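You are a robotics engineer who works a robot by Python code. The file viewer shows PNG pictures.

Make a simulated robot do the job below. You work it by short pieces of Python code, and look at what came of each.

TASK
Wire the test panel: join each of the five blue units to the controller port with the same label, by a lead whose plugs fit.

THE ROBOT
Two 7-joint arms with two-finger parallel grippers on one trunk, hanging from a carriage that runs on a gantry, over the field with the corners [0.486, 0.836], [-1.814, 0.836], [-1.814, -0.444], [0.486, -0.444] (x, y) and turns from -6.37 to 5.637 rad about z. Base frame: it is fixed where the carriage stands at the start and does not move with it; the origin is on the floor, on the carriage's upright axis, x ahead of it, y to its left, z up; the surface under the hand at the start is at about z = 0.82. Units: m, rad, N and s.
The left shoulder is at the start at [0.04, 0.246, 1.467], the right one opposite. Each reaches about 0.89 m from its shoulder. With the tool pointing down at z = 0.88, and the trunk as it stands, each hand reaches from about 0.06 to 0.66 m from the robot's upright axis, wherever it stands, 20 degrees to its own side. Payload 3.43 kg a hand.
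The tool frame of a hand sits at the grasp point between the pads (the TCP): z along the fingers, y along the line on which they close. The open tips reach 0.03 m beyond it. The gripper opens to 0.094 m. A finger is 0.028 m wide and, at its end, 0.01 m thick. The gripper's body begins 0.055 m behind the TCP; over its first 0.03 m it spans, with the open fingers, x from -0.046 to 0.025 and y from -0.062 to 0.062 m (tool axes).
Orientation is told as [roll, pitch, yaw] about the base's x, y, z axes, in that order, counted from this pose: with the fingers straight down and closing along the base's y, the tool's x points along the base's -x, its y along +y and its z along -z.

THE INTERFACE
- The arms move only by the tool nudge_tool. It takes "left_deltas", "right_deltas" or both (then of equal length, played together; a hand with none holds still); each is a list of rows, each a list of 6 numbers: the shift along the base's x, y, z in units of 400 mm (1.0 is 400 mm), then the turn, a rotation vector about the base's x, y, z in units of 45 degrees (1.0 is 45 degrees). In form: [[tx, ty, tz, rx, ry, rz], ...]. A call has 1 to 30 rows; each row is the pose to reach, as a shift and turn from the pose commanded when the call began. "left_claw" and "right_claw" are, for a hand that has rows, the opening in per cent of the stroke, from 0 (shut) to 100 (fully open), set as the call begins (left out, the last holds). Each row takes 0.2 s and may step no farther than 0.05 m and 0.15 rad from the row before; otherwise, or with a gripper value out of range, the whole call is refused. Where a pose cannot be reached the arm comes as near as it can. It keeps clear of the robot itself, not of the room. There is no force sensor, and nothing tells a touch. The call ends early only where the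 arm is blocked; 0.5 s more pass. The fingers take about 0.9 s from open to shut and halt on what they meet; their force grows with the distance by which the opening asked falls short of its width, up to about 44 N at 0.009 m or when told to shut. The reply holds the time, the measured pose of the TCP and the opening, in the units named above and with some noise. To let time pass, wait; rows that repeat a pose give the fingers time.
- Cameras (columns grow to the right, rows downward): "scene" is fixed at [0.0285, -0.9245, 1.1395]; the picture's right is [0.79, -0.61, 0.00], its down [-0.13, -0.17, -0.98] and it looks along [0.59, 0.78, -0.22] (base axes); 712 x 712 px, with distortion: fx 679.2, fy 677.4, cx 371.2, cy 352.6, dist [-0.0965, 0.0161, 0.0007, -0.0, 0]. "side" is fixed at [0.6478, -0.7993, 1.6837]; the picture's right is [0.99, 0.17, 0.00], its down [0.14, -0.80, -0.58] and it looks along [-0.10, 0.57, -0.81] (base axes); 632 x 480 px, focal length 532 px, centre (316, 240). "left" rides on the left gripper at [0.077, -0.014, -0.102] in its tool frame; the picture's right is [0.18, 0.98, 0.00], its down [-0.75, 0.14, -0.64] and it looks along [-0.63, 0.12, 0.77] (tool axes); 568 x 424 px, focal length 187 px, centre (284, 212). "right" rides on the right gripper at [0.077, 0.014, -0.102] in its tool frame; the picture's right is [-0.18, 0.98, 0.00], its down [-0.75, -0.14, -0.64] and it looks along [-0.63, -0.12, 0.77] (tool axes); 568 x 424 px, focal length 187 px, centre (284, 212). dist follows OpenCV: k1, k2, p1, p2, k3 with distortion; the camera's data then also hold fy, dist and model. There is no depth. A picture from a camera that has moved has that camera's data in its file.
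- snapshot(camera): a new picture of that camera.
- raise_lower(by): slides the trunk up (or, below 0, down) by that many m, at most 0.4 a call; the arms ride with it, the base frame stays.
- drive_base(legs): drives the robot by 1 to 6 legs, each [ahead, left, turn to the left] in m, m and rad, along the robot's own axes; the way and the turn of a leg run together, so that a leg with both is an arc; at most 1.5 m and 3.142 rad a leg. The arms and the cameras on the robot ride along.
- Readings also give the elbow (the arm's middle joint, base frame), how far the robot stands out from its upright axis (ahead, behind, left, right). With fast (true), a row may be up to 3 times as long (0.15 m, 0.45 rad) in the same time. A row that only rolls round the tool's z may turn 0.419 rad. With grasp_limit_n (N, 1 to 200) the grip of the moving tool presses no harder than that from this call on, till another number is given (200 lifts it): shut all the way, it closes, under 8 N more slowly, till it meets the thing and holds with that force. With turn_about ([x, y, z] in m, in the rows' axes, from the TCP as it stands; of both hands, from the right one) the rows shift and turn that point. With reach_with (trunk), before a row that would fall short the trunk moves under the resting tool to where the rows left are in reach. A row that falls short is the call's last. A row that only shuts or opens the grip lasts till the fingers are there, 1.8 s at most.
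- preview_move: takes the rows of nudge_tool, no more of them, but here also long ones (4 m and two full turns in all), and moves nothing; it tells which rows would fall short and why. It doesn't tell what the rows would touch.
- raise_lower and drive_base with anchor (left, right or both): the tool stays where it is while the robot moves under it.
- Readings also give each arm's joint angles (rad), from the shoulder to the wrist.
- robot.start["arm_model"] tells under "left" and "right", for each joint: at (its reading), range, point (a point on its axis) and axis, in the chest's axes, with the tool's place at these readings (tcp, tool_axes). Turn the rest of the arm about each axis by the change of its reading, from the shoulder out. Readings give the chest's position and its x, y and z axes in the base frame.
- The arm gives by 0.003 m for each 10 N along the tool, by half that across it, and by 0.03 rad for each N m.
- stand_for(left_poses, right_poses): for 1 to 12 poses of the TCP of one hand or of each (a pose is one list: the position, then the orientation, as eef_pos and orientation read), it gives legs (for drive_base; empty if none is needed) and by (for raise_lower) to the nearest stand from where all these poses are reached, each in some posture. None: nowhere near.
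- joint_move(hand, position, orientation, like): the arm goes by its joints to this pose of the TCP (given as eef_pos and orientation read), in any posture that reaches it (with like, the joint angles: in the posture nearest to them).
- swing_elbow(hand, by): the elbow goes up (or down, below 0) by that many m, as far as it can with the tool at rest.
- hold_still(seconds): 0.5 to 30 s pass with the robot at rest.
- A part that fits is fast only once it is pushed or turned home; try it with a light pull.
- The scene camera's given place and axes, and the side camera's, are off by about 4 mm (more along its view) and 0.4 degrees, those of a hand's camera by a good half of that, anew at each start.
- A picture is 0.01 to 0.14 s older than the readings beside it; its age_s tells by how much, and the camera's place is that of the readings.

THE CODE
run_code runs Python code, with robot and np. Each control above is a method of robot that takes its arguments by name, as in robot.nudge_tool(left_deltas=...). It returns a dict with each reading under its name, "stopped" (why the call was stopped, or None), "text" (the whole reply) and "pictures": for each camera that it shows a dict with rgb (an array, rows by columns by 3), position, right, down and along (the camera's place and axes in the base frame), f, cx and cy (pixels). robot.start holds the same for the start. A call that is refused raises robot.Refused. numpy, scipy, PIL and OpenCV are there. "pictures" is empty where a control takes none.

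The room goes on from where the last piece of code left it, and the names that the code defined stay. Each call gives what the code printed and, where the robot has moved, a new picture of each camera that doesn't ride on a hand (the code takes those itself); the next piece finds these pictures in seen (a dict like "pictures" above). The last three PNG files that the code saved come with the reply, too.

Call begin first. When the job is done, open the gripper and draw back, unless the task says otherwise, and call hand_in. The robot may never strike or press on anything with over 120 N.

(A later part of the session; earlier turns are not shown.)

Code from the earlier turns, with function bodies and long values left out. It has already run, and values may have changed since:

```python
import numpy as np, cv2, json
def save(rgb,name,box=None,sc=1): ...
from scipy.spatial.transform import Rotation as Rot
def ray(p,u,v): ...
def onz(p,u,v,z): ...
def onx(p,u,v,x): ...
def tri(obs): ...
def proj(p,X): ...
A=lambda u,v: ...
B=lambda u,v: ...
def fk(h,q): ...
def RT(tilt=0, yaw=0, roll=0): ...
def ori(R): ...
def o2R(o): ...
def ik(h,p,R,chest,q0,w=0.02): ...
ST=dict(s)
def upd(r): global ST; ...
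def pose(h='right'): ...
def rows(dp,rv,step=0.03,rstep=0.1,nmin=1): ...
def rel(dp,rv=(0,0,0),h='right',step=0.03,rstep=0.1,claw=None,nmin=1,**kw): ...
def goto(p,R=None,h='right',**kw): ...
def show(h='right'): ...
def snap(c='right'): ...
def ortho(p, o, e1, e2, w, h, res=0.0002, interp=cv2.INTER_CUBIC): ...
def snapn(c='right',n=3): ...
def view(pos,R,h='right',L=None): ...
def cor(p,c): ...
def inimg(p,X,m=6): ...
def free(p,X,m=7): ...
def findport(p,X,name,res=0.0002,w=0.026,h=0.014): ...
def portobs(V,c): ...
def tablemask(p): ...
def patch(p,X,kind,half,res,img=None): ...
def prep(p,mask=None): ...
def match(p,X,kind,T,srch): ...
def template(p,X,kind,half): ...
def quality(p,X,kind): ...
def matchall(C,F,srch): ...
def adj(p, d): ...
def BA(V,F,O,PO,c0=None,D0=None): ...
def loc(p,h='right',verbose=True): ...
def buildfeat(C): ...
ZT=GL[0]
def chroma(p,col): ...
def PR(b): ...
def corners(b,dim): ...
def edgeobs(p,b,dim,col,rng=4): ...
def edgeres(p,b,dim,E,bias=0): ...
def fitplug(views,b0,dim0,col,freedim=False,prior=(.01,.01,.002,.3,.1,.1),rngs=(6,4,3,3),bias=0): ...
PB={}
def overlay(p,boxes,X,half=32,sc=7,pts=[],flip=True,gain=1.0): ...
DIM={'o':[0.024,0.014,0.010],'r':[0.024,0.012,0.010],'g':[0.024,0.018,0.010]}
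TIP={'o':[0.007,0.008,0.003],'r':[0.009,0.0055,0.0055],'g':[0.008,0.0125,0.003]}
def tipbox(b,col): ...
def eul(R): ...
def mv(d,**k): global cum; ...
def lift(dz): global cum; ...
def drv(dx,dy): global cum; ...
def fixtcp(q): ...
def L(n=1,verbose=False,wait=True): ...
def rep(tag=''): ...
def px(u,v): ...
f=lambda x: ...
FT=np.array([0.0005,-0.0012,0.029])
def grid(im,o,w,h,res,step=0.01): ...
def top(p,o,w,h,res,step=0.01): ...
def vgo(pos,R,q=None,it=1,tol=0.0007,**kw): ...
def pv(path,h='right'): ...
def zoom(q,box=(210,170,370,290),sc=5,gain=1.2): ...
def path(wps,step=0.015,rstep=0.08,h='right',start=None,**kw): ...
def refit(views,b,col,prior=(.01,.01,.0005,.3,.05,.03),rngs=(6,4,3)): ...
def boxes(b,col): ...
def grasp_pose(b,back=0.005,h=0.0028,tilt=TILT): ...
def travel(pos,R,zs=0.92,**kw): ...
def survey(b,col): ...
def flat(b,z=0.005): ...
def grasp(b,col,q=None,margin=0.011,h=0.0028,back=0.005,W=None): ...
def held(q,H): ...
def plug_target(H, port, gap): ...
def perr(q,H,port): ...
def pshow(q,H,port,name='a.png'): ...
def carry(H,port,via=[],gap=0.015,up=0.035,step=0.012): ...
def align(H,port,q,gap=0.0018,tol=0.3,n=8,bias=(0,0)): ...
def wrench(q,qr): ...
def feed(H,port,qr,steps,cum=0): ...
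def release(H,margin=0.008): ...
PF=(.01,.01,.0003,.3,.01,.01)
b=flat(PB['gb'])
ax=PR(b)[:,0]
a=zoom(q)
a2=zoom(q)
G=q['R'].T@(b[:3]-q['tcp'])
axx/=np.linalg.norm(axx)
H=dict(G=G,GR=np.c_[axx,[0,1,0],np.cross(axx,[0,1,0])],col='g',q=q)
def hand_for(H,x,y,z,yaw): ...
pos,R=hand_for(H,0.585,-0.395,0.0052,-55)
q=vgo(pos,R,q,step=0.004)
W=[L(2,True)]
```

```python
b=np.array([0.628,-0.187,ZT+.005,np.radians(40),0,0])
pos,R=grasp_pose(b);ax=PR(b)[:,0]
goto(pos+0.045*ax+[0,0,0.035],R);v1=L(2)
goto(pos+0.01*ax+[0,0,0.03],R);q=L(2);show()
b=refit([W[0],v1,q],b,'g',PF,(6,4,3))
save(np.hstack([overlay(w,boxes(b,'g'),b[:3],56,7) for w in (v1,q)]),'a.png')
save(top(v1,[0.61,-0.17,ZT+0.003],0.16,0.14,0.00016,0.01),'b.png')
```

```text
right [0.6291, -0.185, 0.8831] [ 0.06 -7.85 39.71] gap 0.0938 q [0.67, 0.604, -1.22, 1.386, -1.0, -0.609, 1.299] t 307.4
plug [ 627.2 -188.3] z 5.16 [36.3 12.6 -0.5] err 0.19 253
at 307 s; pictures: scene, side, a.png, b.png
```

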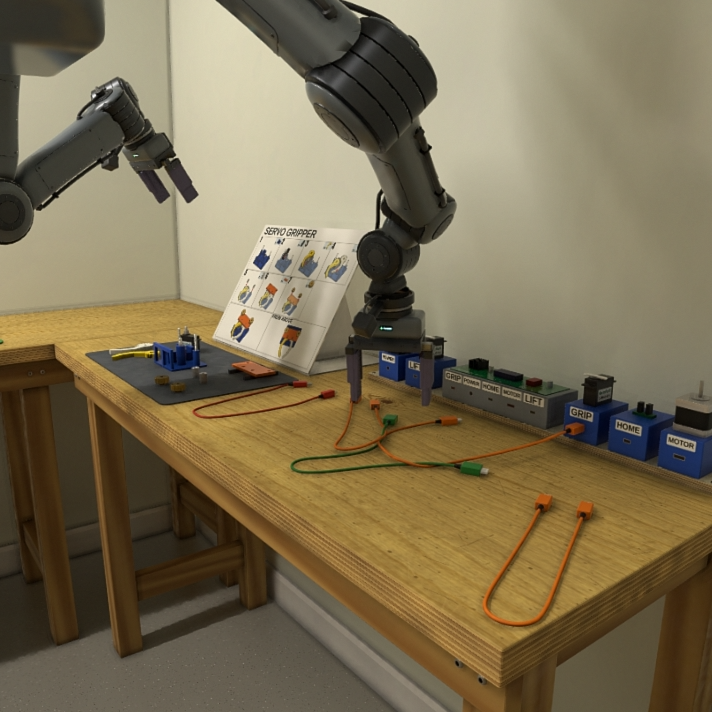

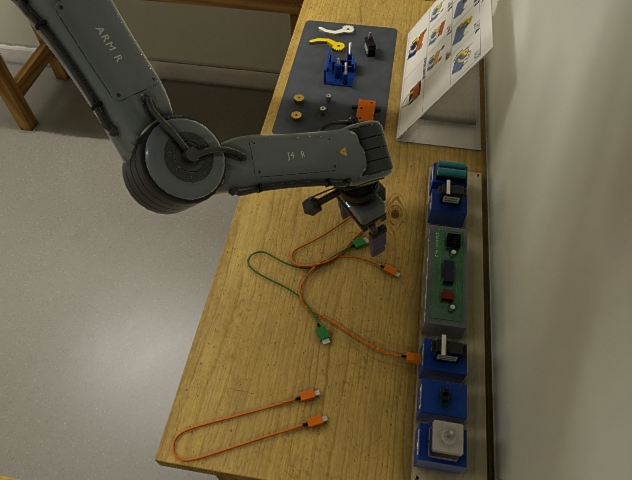

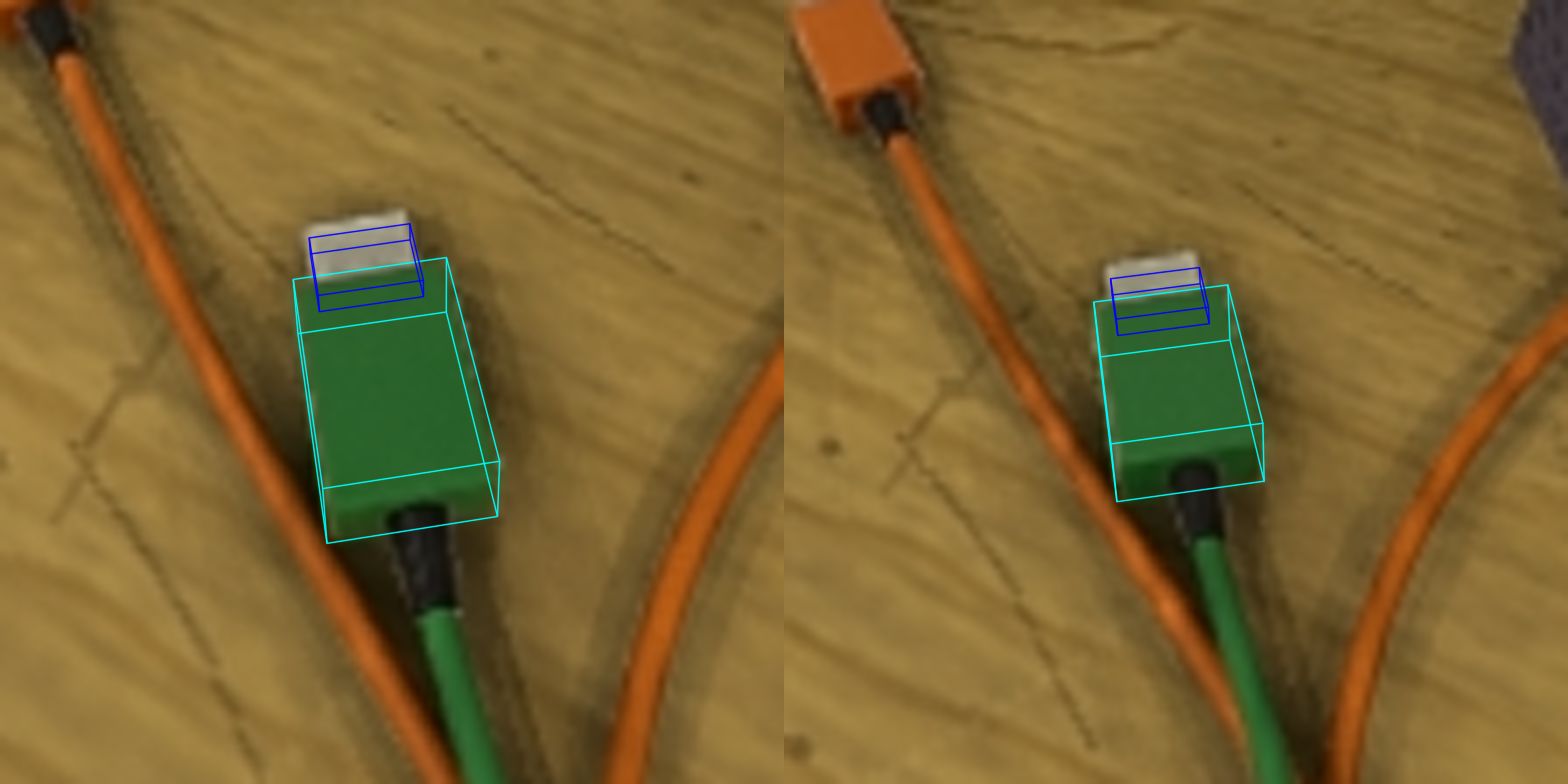

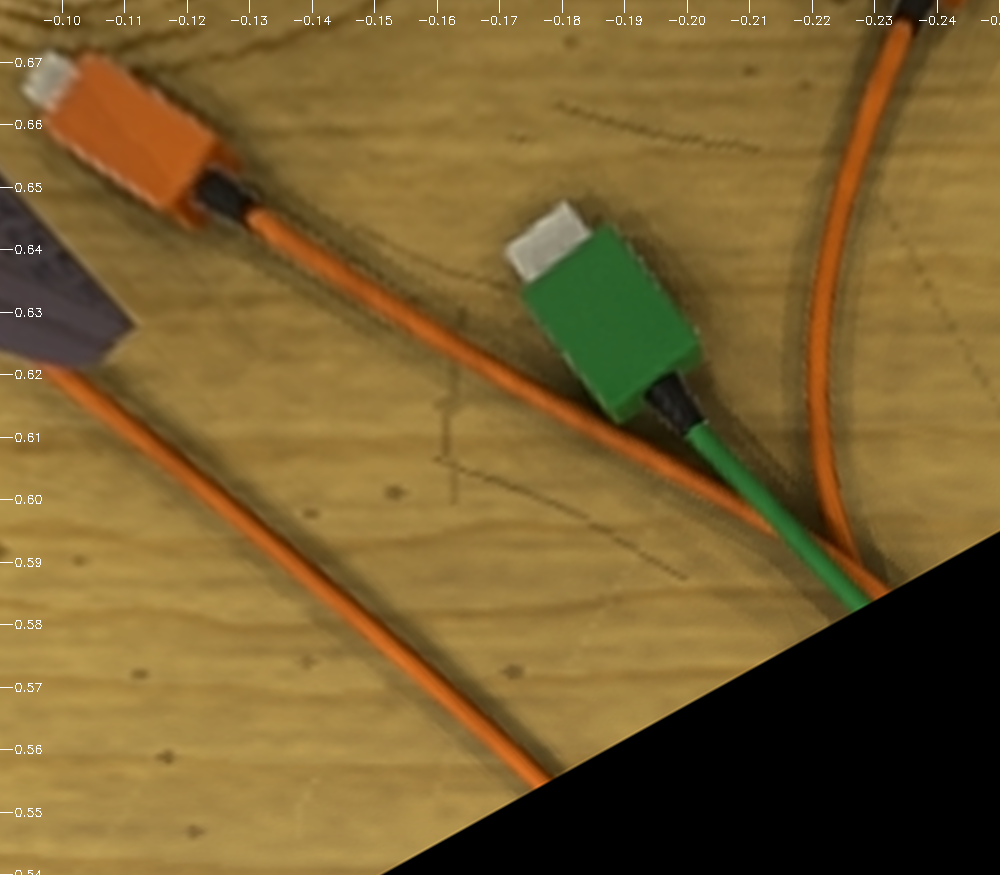

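```python
def sideviews(b,dy=0.07,z=0.898):
    vs=[];x=min(b[0]+0.065,0.725)
    first=True
    for sg in (1,-1):
        y=float(np.clip(b[1]+sg*dy-0.015,-0.56,0.0))
        if first: travel([x,y,z],RT(8),zs=z,right_claw=100);first=False
        else: goto([x,y,z],RT(8))
        vs.append(L(2))
    return vs
PFREE=(.01,.01,.005,.3,.3,.1)
vs=sideviews(b)
b=refit(vs+[v1,q],flat(b),'g',PFREE,(6,4,3))
save(np.hstack([overlay(w,boxes(b,'g'),b[:3],40,6) for w in vs+[v1,q]]),'a.png')
```

```text
plug [ 626.6 -188.4] z 5.84 [37.1  6.8  2.1] err 0.3 447
at 312 s; pictures: scene, side, a.png
```

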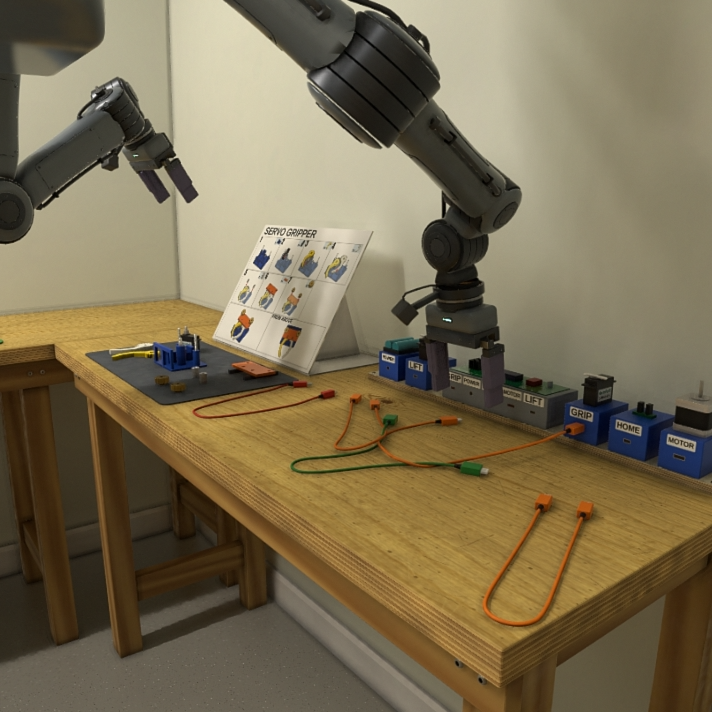

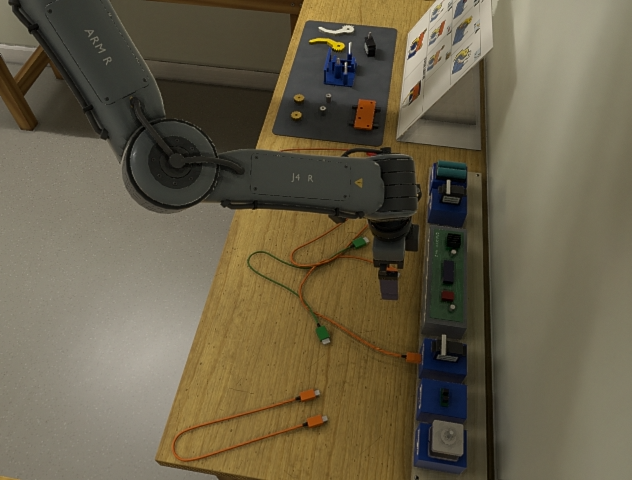

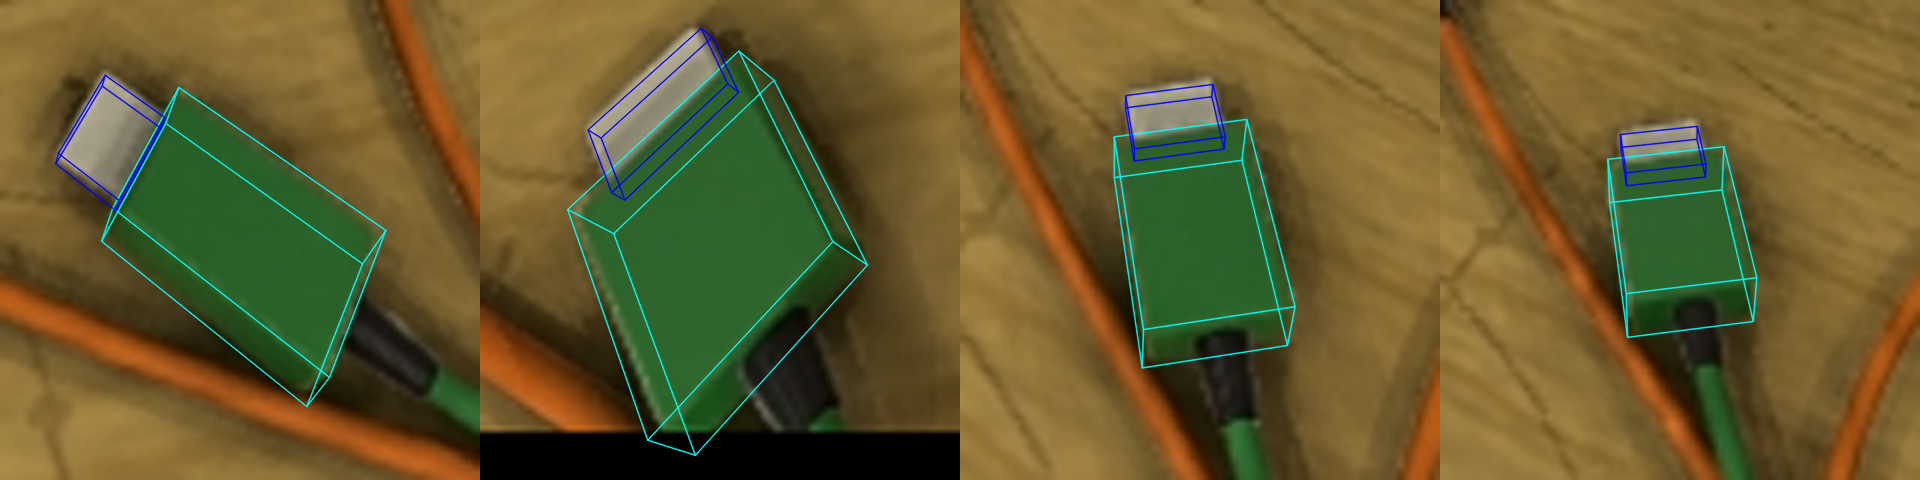

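```python
b[4]=np.radians(4);b[5]=0
pos,R=grasp_pose(b,back=-0.013,h=0.006)
goto(pos+[0,0,0.03],R,claw=26)
H,q=grasp(b,'g',None,margin=0.006,h=0.006,back=-0.013)
ok=path([hand_for(H,0.625,-0.187,0.022,38),hand_for(H,0.596,-0.168,0.022,55)],step=0.006)
q=L(2);show()
save(top(q,[0.60,-0.17,ZT+0.003],0.16,0.14,0.00016,0.01),'b.png')
save(q['rgb'][::-1,::-1],'c.png',(0,120,568,424),2.5)
```

```text
tip err [ 0.1  -0.34 -0.25] [ 0.22 -7.93 36.99]
right [0.6353, -0.1831, 0.8559] [ 0.17 -7.91 37.01] gap 0.0165 q [0.641, 0.546, -1.213, 1.267, -0.918, -0.6, 1.241] t 320.5
after close [ 0.12 -0.39 -0.27] [ 0.22 -7.92 37.  ]
in hand [13.1874 -0.9454 27.1175]
right [0.5968, -0.16, 0.872] [ -0.06 -11.92  55.06] gap 0.0165 q [0.639, 0.637, -1.306, 1.473, -0.86, -0.565, 1.045] t 323.6
at 324 s; pictures: scene, side, a.png, b.png, c.png
```

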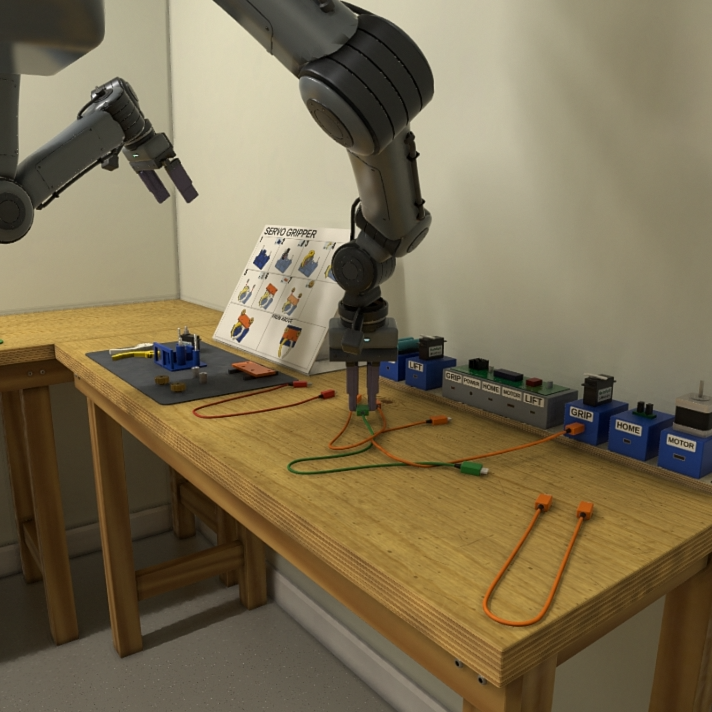

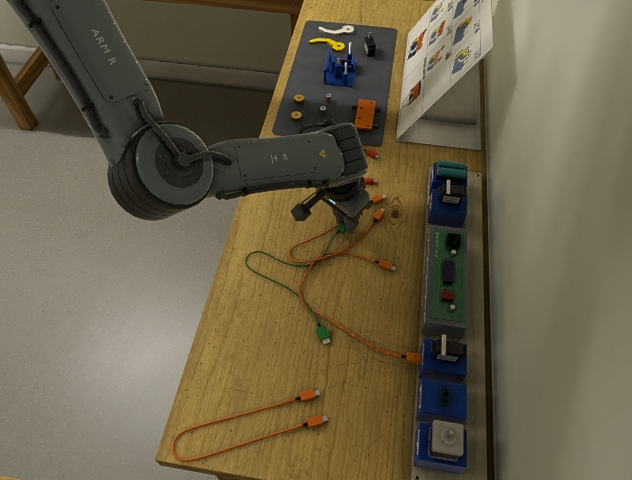

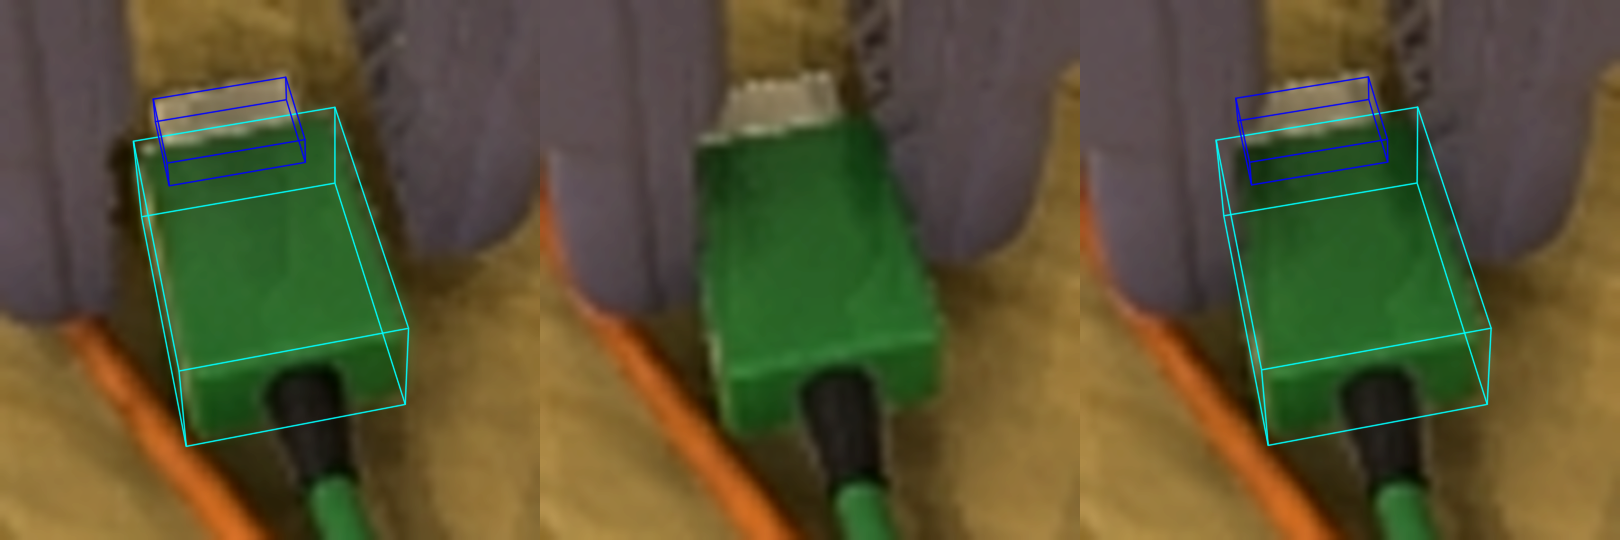

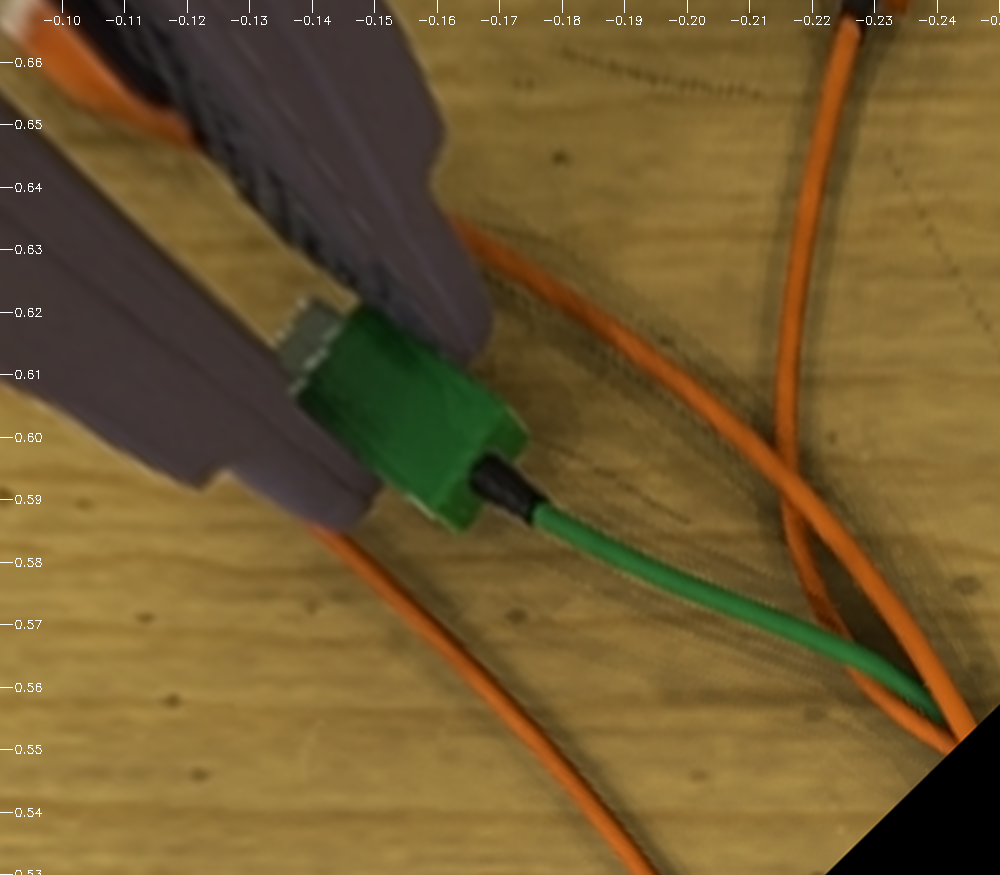

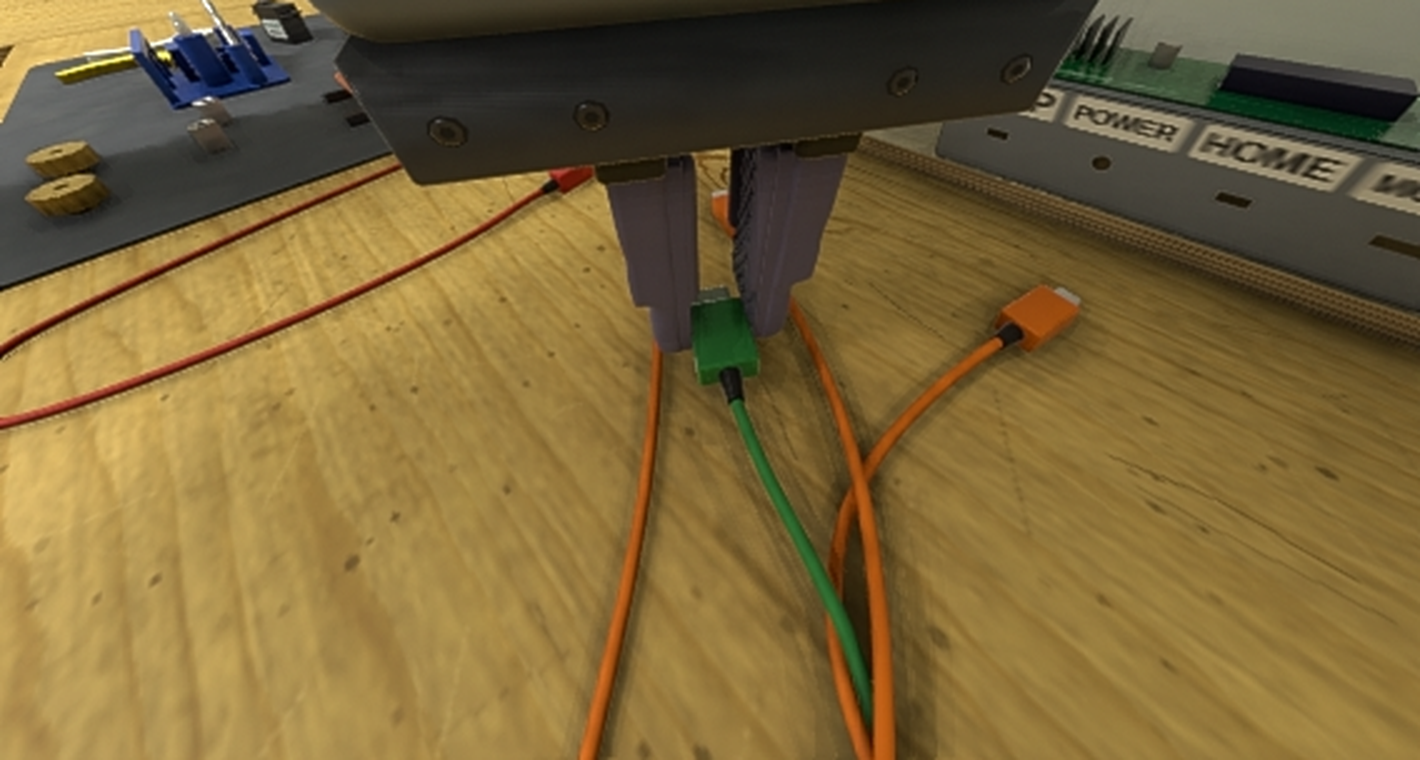

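```python
pos,R=hand_for(H,0.593,-0.172,0.0053,50)
q=vgo(pos,R,q,step=0.004);PB['ga']=held(q,H);print(PB['ga'])
rel([0,0,0],claw=27,nmin=6);rel([0,0,0.04])
def survey(b,col,views=None):
    b=flat(b);vs=sideviews(b)
    b=refit(vs,b,col,(.02,.02,.001,.5,.02,.02),(9,7,5,4))
    pos,R=grasp_pose(b);ax=PR(flat(b))[:,0]
    p1=pos+0.03*ax+[0,0,0.045];p1[0]=min(p1[0],0.72)
    goto(p1,R);vs.append(L(2))
    bf=refit(vs,flat(b),col,PFREE,(4,3,3))
    b=refit(vs,flat(b),col,(.01,.01,.0001,.3,.001,.001),(4,3))
    save(np.hstack([overlay(w,boxes(b,col),b[:3],44,6) for w in vs]),'b.png')
    save(top(vs[-1],[b[0]-0.01,b[1],ZT+0.003],0.18,0.14,0.0002,0.01),'c.png')
    return b,bf,vs[-1]
b,bf,q=survey([0.657,-0.112,0,np.radians(55),0,0],'o');show()
```

```text
[ 0.5942 -0.1716  0.8265  0.8754  0.0016  0.0016]
plug [ 657.8 -113.2] z 6.43 [ 65.4 -11.1  -7.3] err 0.6 233
plug [ 657.6 -113.3] z 6.54 [ 67.7 -14.8  13.6] err 0.38 304
plug [ 657.6 -113. ] z 6.32 [65.8 -0.   0.1] err 0.52 284
right [0.6679, -0.0938, 0.8956] [-0.17 -7.91 65.55] gap 0.0936 q [0.824, 0.349, -1.307, 1.143, -1.065, -0.527, 0.939] t 336.3
at 336 s; pictures: scene, side, b.png, c.png
```

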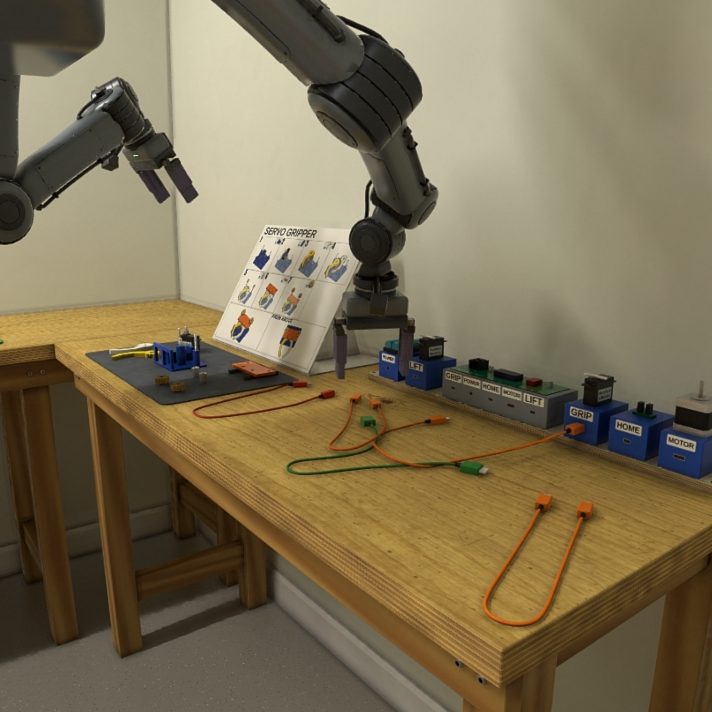

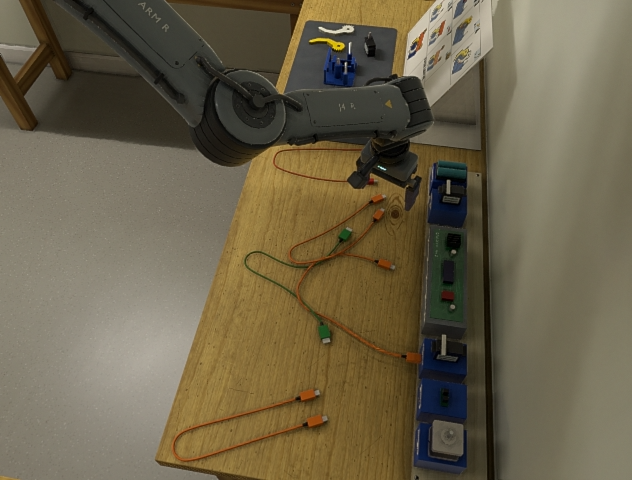

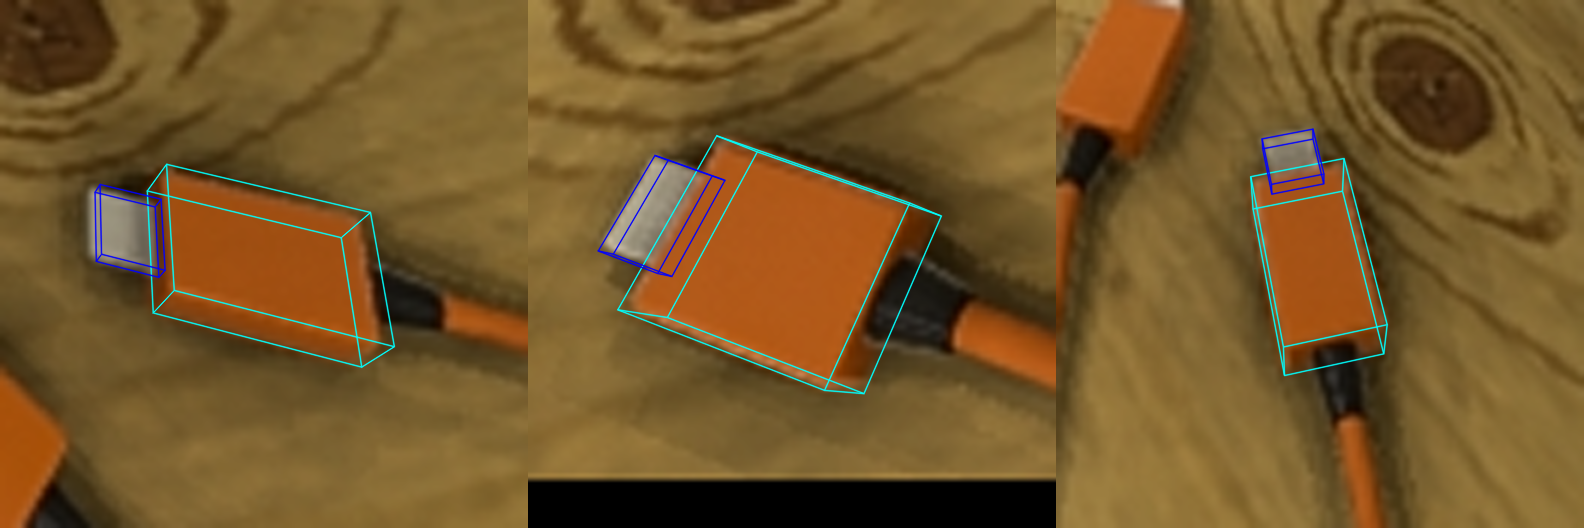

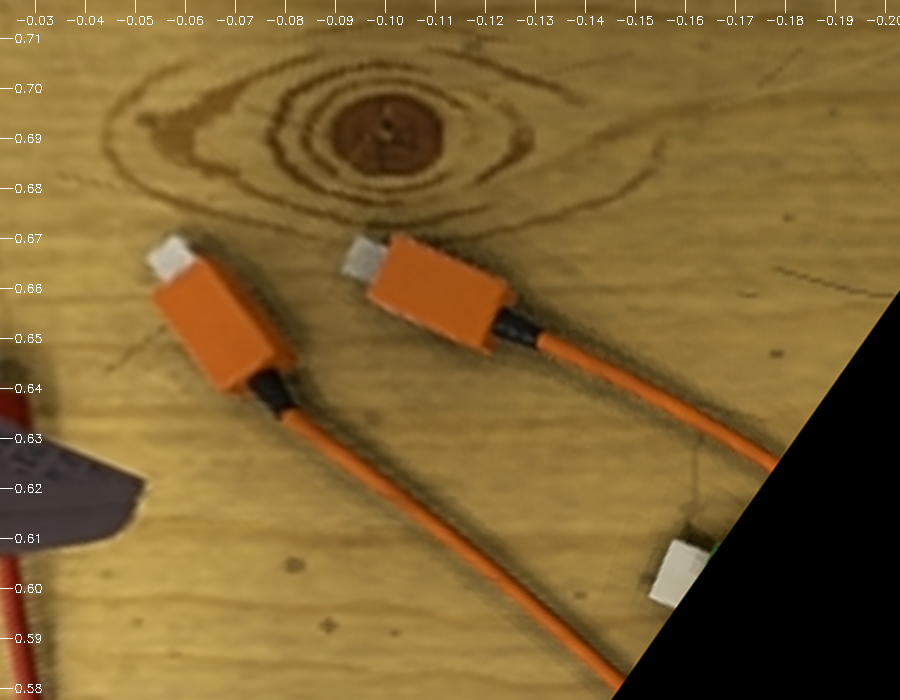

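```python
def grasp2(b,col,q=None,margin=0.011,h=0.003,back=0.005,W=None,zc=0.005,drop=0.003):
    b=flat(b,zc);pos,R=grasp_pose(b,h=h,back=back)
    W=DIM[col][1] if W is None else W
    q=vgo(pos+[0,0,0.016],R,q,claw=(W+margin)/0.094*100,nmin=5,step=0.01,grasp_limit_n=200)
    q=vgo(pos+[0,0,drop-0.0006],R,q,step=0.004);q0=q
    print('tip err',((q['tcp']-pos)*1e3).round(2),eul(q['R']).round(2))
    rel([0,0,0],claw=0,nmin=12,grasp_limit_n=2);q1=L();print('light gap',ST['right_finger_gap'])
    rel([0,0,-(q1['tcp'][2]-pos[2])-0.0008],step=0.001);q=L()
    print('seated',((q['tcp']-pos)*1e3).round(2),wrench(q,q0).round(2))
    rel([0,0,0],claw=0,nmin=6,grasp_limit_n=200);q=L(2);show()
    print('after close',((q['tcp']-pos)*1e3).round(2),wrench(q,q0).round(2))
    # along the plug's axis: as at the first touch; height: on the bench
    ax0=PR(b)[:,0];bb=b.copy();bb[:3]+=ax0*((q['tcp']+q['R']@FT-q1['tcp']-q1['R']@FT)@ax0)
    G=q['R'].T@(bb[:3]-q['tcp']);print('in hand',G*1e3);G[1]=FT[1]
    ax=q['R'].T@ax0;ax[1]=0;ax/=np.linalg.norm(ax)
    H=dict(G=G,GR=np.c_[ax,[0,1,0],np.cross(ax,[0,1,0])],col=col,q=q)
    save(np.hstack([overlay(q0,boxes(b,col),b[:3],30,7,gain=1.3),overlay(q1,[],b[:3],30,7,gain=1.3),overlay(q,[],b[:3],30,7,gain=1.3),overlay(q,boxes(held(q,H),col),b[:3],30,7,gain=1.3)]),'a.png')
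    return H,q
H,q=grasp2(b,'o',q,margin=0.012)
```

```text
tip err [0.74 0.91 2.08] [-0.08 -8.02 65.61]
light gap 0.0136
seated [0.96 0.89 0.5 ] [0.11 0.01 0.03]
right [0.6551, -0.1185, 0.8527] [-0.17 -8.02 65.55] gap 0.0127 q [0.764, 0.374, -1.339, 1.08, -0.944, -0.487, 0.831] t 348.1
after close [0.84 1.02 0.49] [ 0.08 -0.06 -0.01]
in hand [-3.6893 -0.7646 28.0802]
at 348 s; pictures: scene, side, a.png
```

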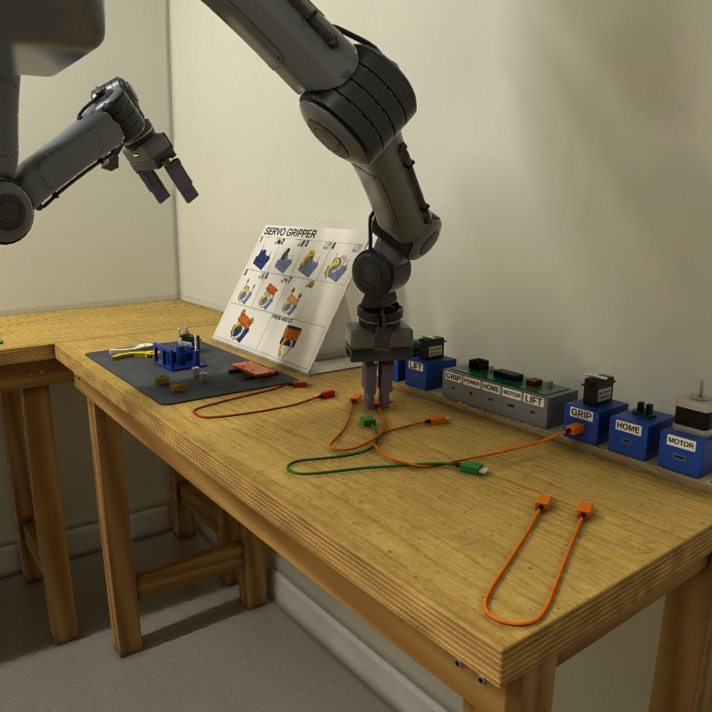

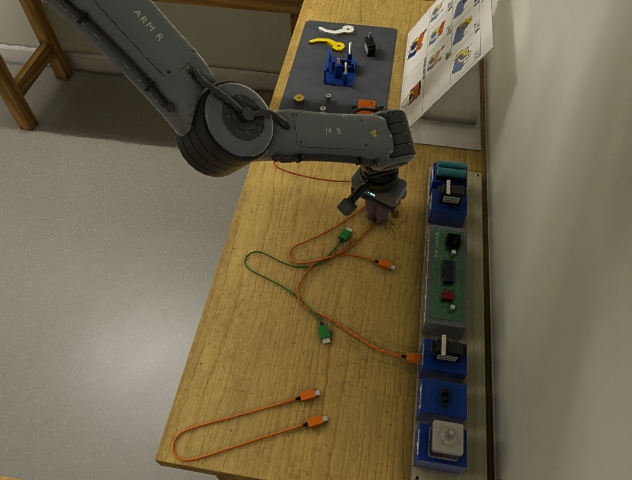

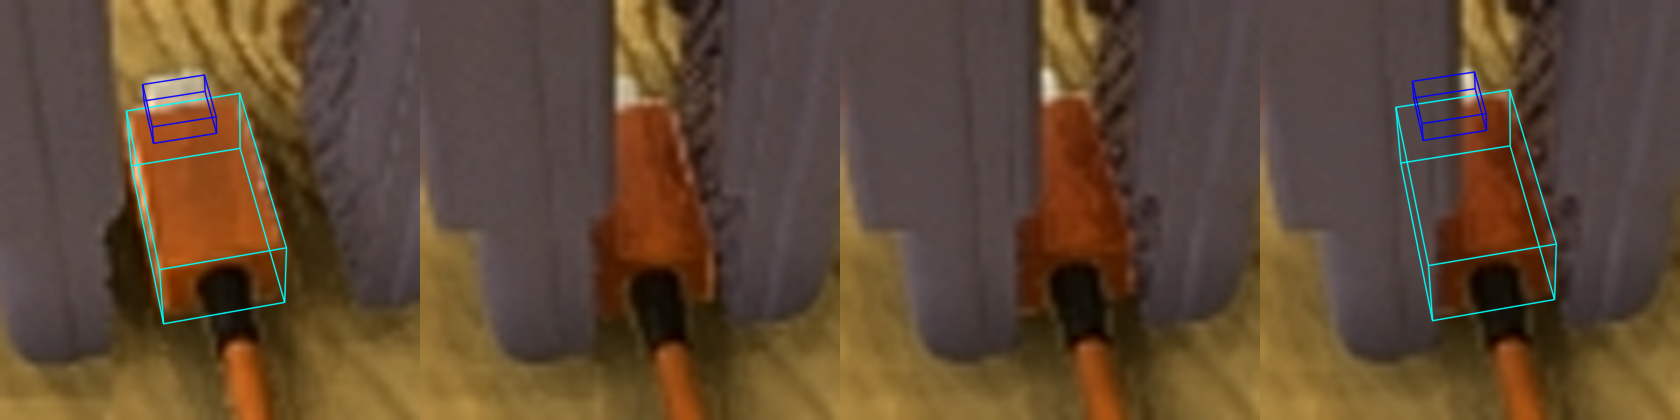

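```python
def carry2(H,port,wps,gap=0.015,step=0.012):
    pos,R=plug_target(H,port,gap)
    ok=path([hand_for(H,*w) for w in wps]+[(pos+[-0.008,0,0.008],R),(pos,R)],step=step)
    q=L(2,True);print(perr(q,H,port));pshow(q,H,port);show()
    save(q['rgb'][::-1,::-1],'b.png',(0,120,568,424),2.5)
    return q
q=carry2(H,'cLIFT',[(0.652,-0.118,0.045,60),(0.675,-0.19,0.065,30),(0.68,-0.28,0.065,0),(0.69,-0.335,0.05,0)])
```

```text
loc n 126 face 20 inl 121 med 0.038 d [-0.31  0.26 -0.29  1.    0.61 -0.18]
(array([-15.6336,  -1.6512,   0.2986]), array([-0.2479, -0.0984,  0.2587]))
right [0.7137, -0.3453, 0.8797] [ 0.29 -8.19 -0.23] gap 0.0127 q [0.689, 0.634, -0.988, 0.981, -0.962, -0.517, 1.515] t 354.7
at 355 s; pictures: scene, side, a.png, b.png
```

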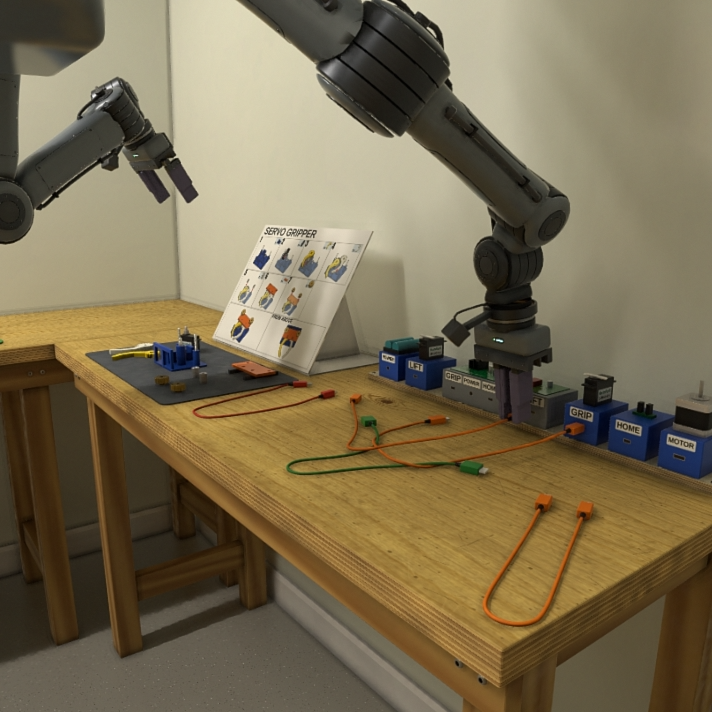

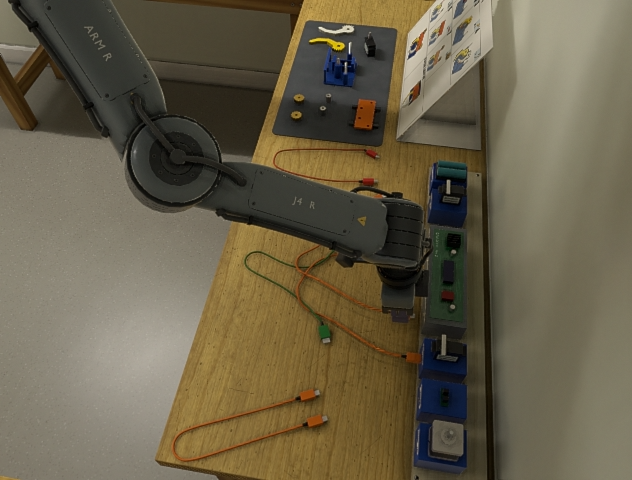

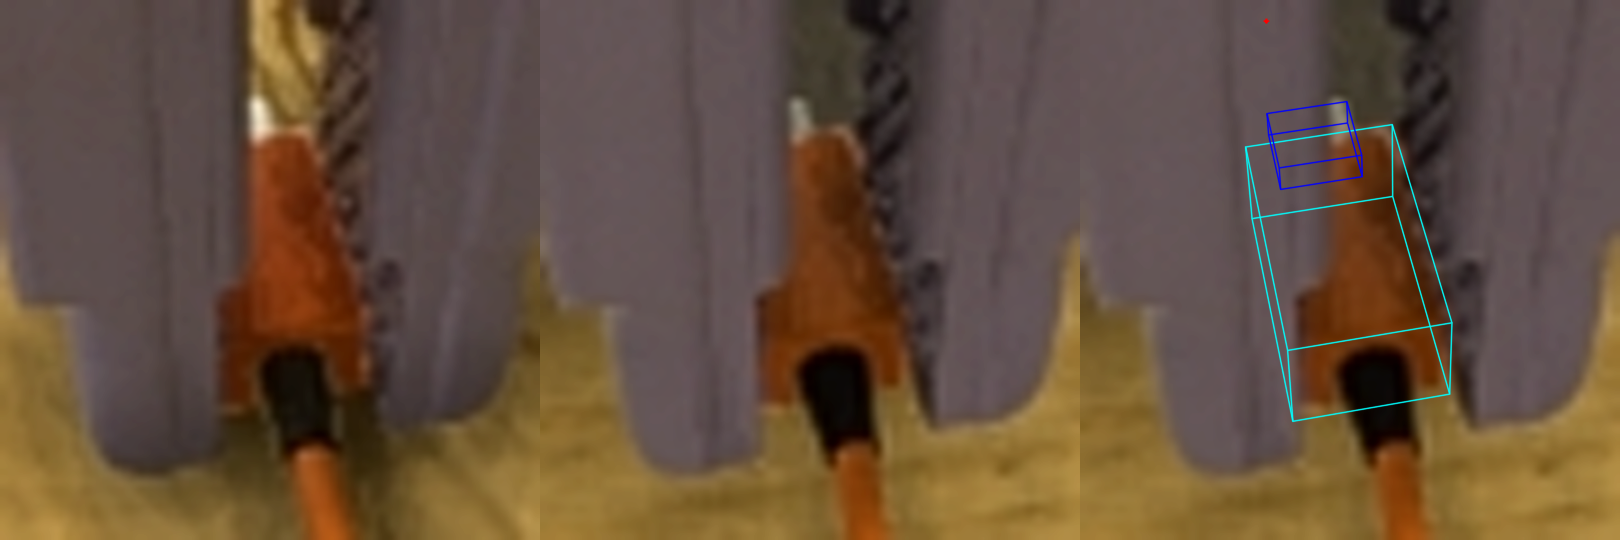

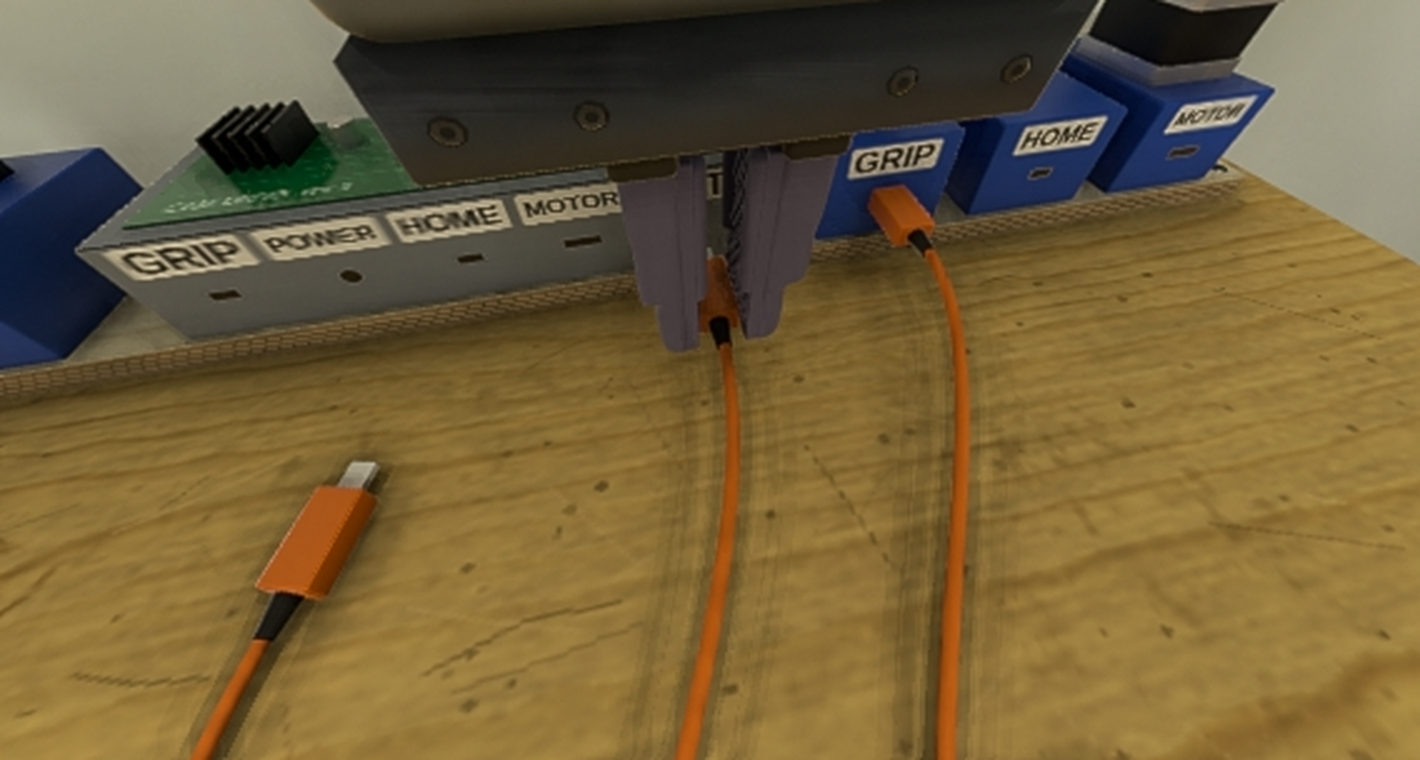

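```python
def insert(H,port,q,maxdef=7.0,bias=(0,0)):
    q=align(H,port,q,bias=bias);qr=q;e0,_=perr(q,H,port);cum=np.zeros(3);full=TIP[H['col']][0]*1e3
    last=e0[0];still=0;home=False
    for i in range(18):
        e,_=perr(q,H,port)
        d=np.array([1.5,0,0])
        if e[0]>0.5 and i>2:   # ease sideways load
            w=wrench(q,qr)
            if abs(w[0])>0.1: d[1]=np.clip(w[0]*3,-0.5,0.5)
        q,cum=feed(H,port,qr,[d],cum);e,_=perr(q,H,port)
        df=cum[0]+e0[0]-e[0]
        if e[0]>full-0.8 and e[0]-last<0.12 and df>3.8: home=True;break
        if df>maxdef or (e[0]<1.2 and df>4): break
        last=e[0]
    print('HOME' if home else 'NOT HOME','depth',e[0].round(2),'deficit',df.round(2))
    pshow(q,H,port)
    return dict(home=home,q=q,qr=qr,cum=cum,df=df,depth=e[0])
def pulltest(H,port,I):
    q,cum=feed(H,port,I['qr'],[-(I['df']+1.3)],I['cum']);e,_=perr(q,H,port)
    ok=abs(e[0]-I['depth'])<0.25
    rel([0.0013,0,0]);print('pull test',ok);return ok
I=insert(H,'cLIFT',q)
```

```text
align [-13.83  -1.65   0.3 ] [-0.25 -0.1   0.26]
align [-0.49  1.   -0.44] [-0.24 -0.08  0.26]
align [-0.31 -0.53 -0.45] [-0.24 -0.09  0.26]
align [0.37 0.36 0.54] [-0.24 -0.09  0.26]
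align [ 0.35  0.47 -0.54] [-0.24 -0.09  0.27]
align [ 0.35  0.32 -0.52] [-0.24 -0.09  0.26]
align [-0.3  -0.55 -0.58] [-0.24 -0.09  0.26]
align [-0.3  -0.6   0.38] [-0.25 -0.09  0.26]
cmd [1.5 0.  0. ] tip [ 0.39  0.78 -0.  ] rot [-0.03  0.09 -0.02]
cmd [3. 0. 0.] tip [0.85 0.85 0.02] rot [-0.02  0.12  0.  ]
cmd [4.5 0.  0. ] tip [1.23 0.78 0.  ] rot [0.03 0.22 0.09]
cmd [6. 0. 0.] tip [ 1.76  0.53 -0.  ] rot [0.01 0.35 0.12]
cmd [7.5 0.  0. ] tip [ 2.67  0.28 -0.01] rot [-0.06  0.37  0.03]
cmd [9. 0. 0.] tip [3.21 0.23 0.01] rot [0.03 0.6  0.13]
cmd [10.5  0.   0. ] tip [ 6.56  0.28 -0.03] rot [-0.05  0.43 -0.01]
cmd [12.  0.  0.] tip [ 7.49  0.27 -0.04] rot [-0.09  0.43 -0.04]
cmd [13.5  0.   0. ] tip [ 7.59  0.29 -0.07] rot [-0.07  0.66  0.12]
HOME depth 7.59 deficit 4.48
at 373 s; pictures: scene, side, a.png
```

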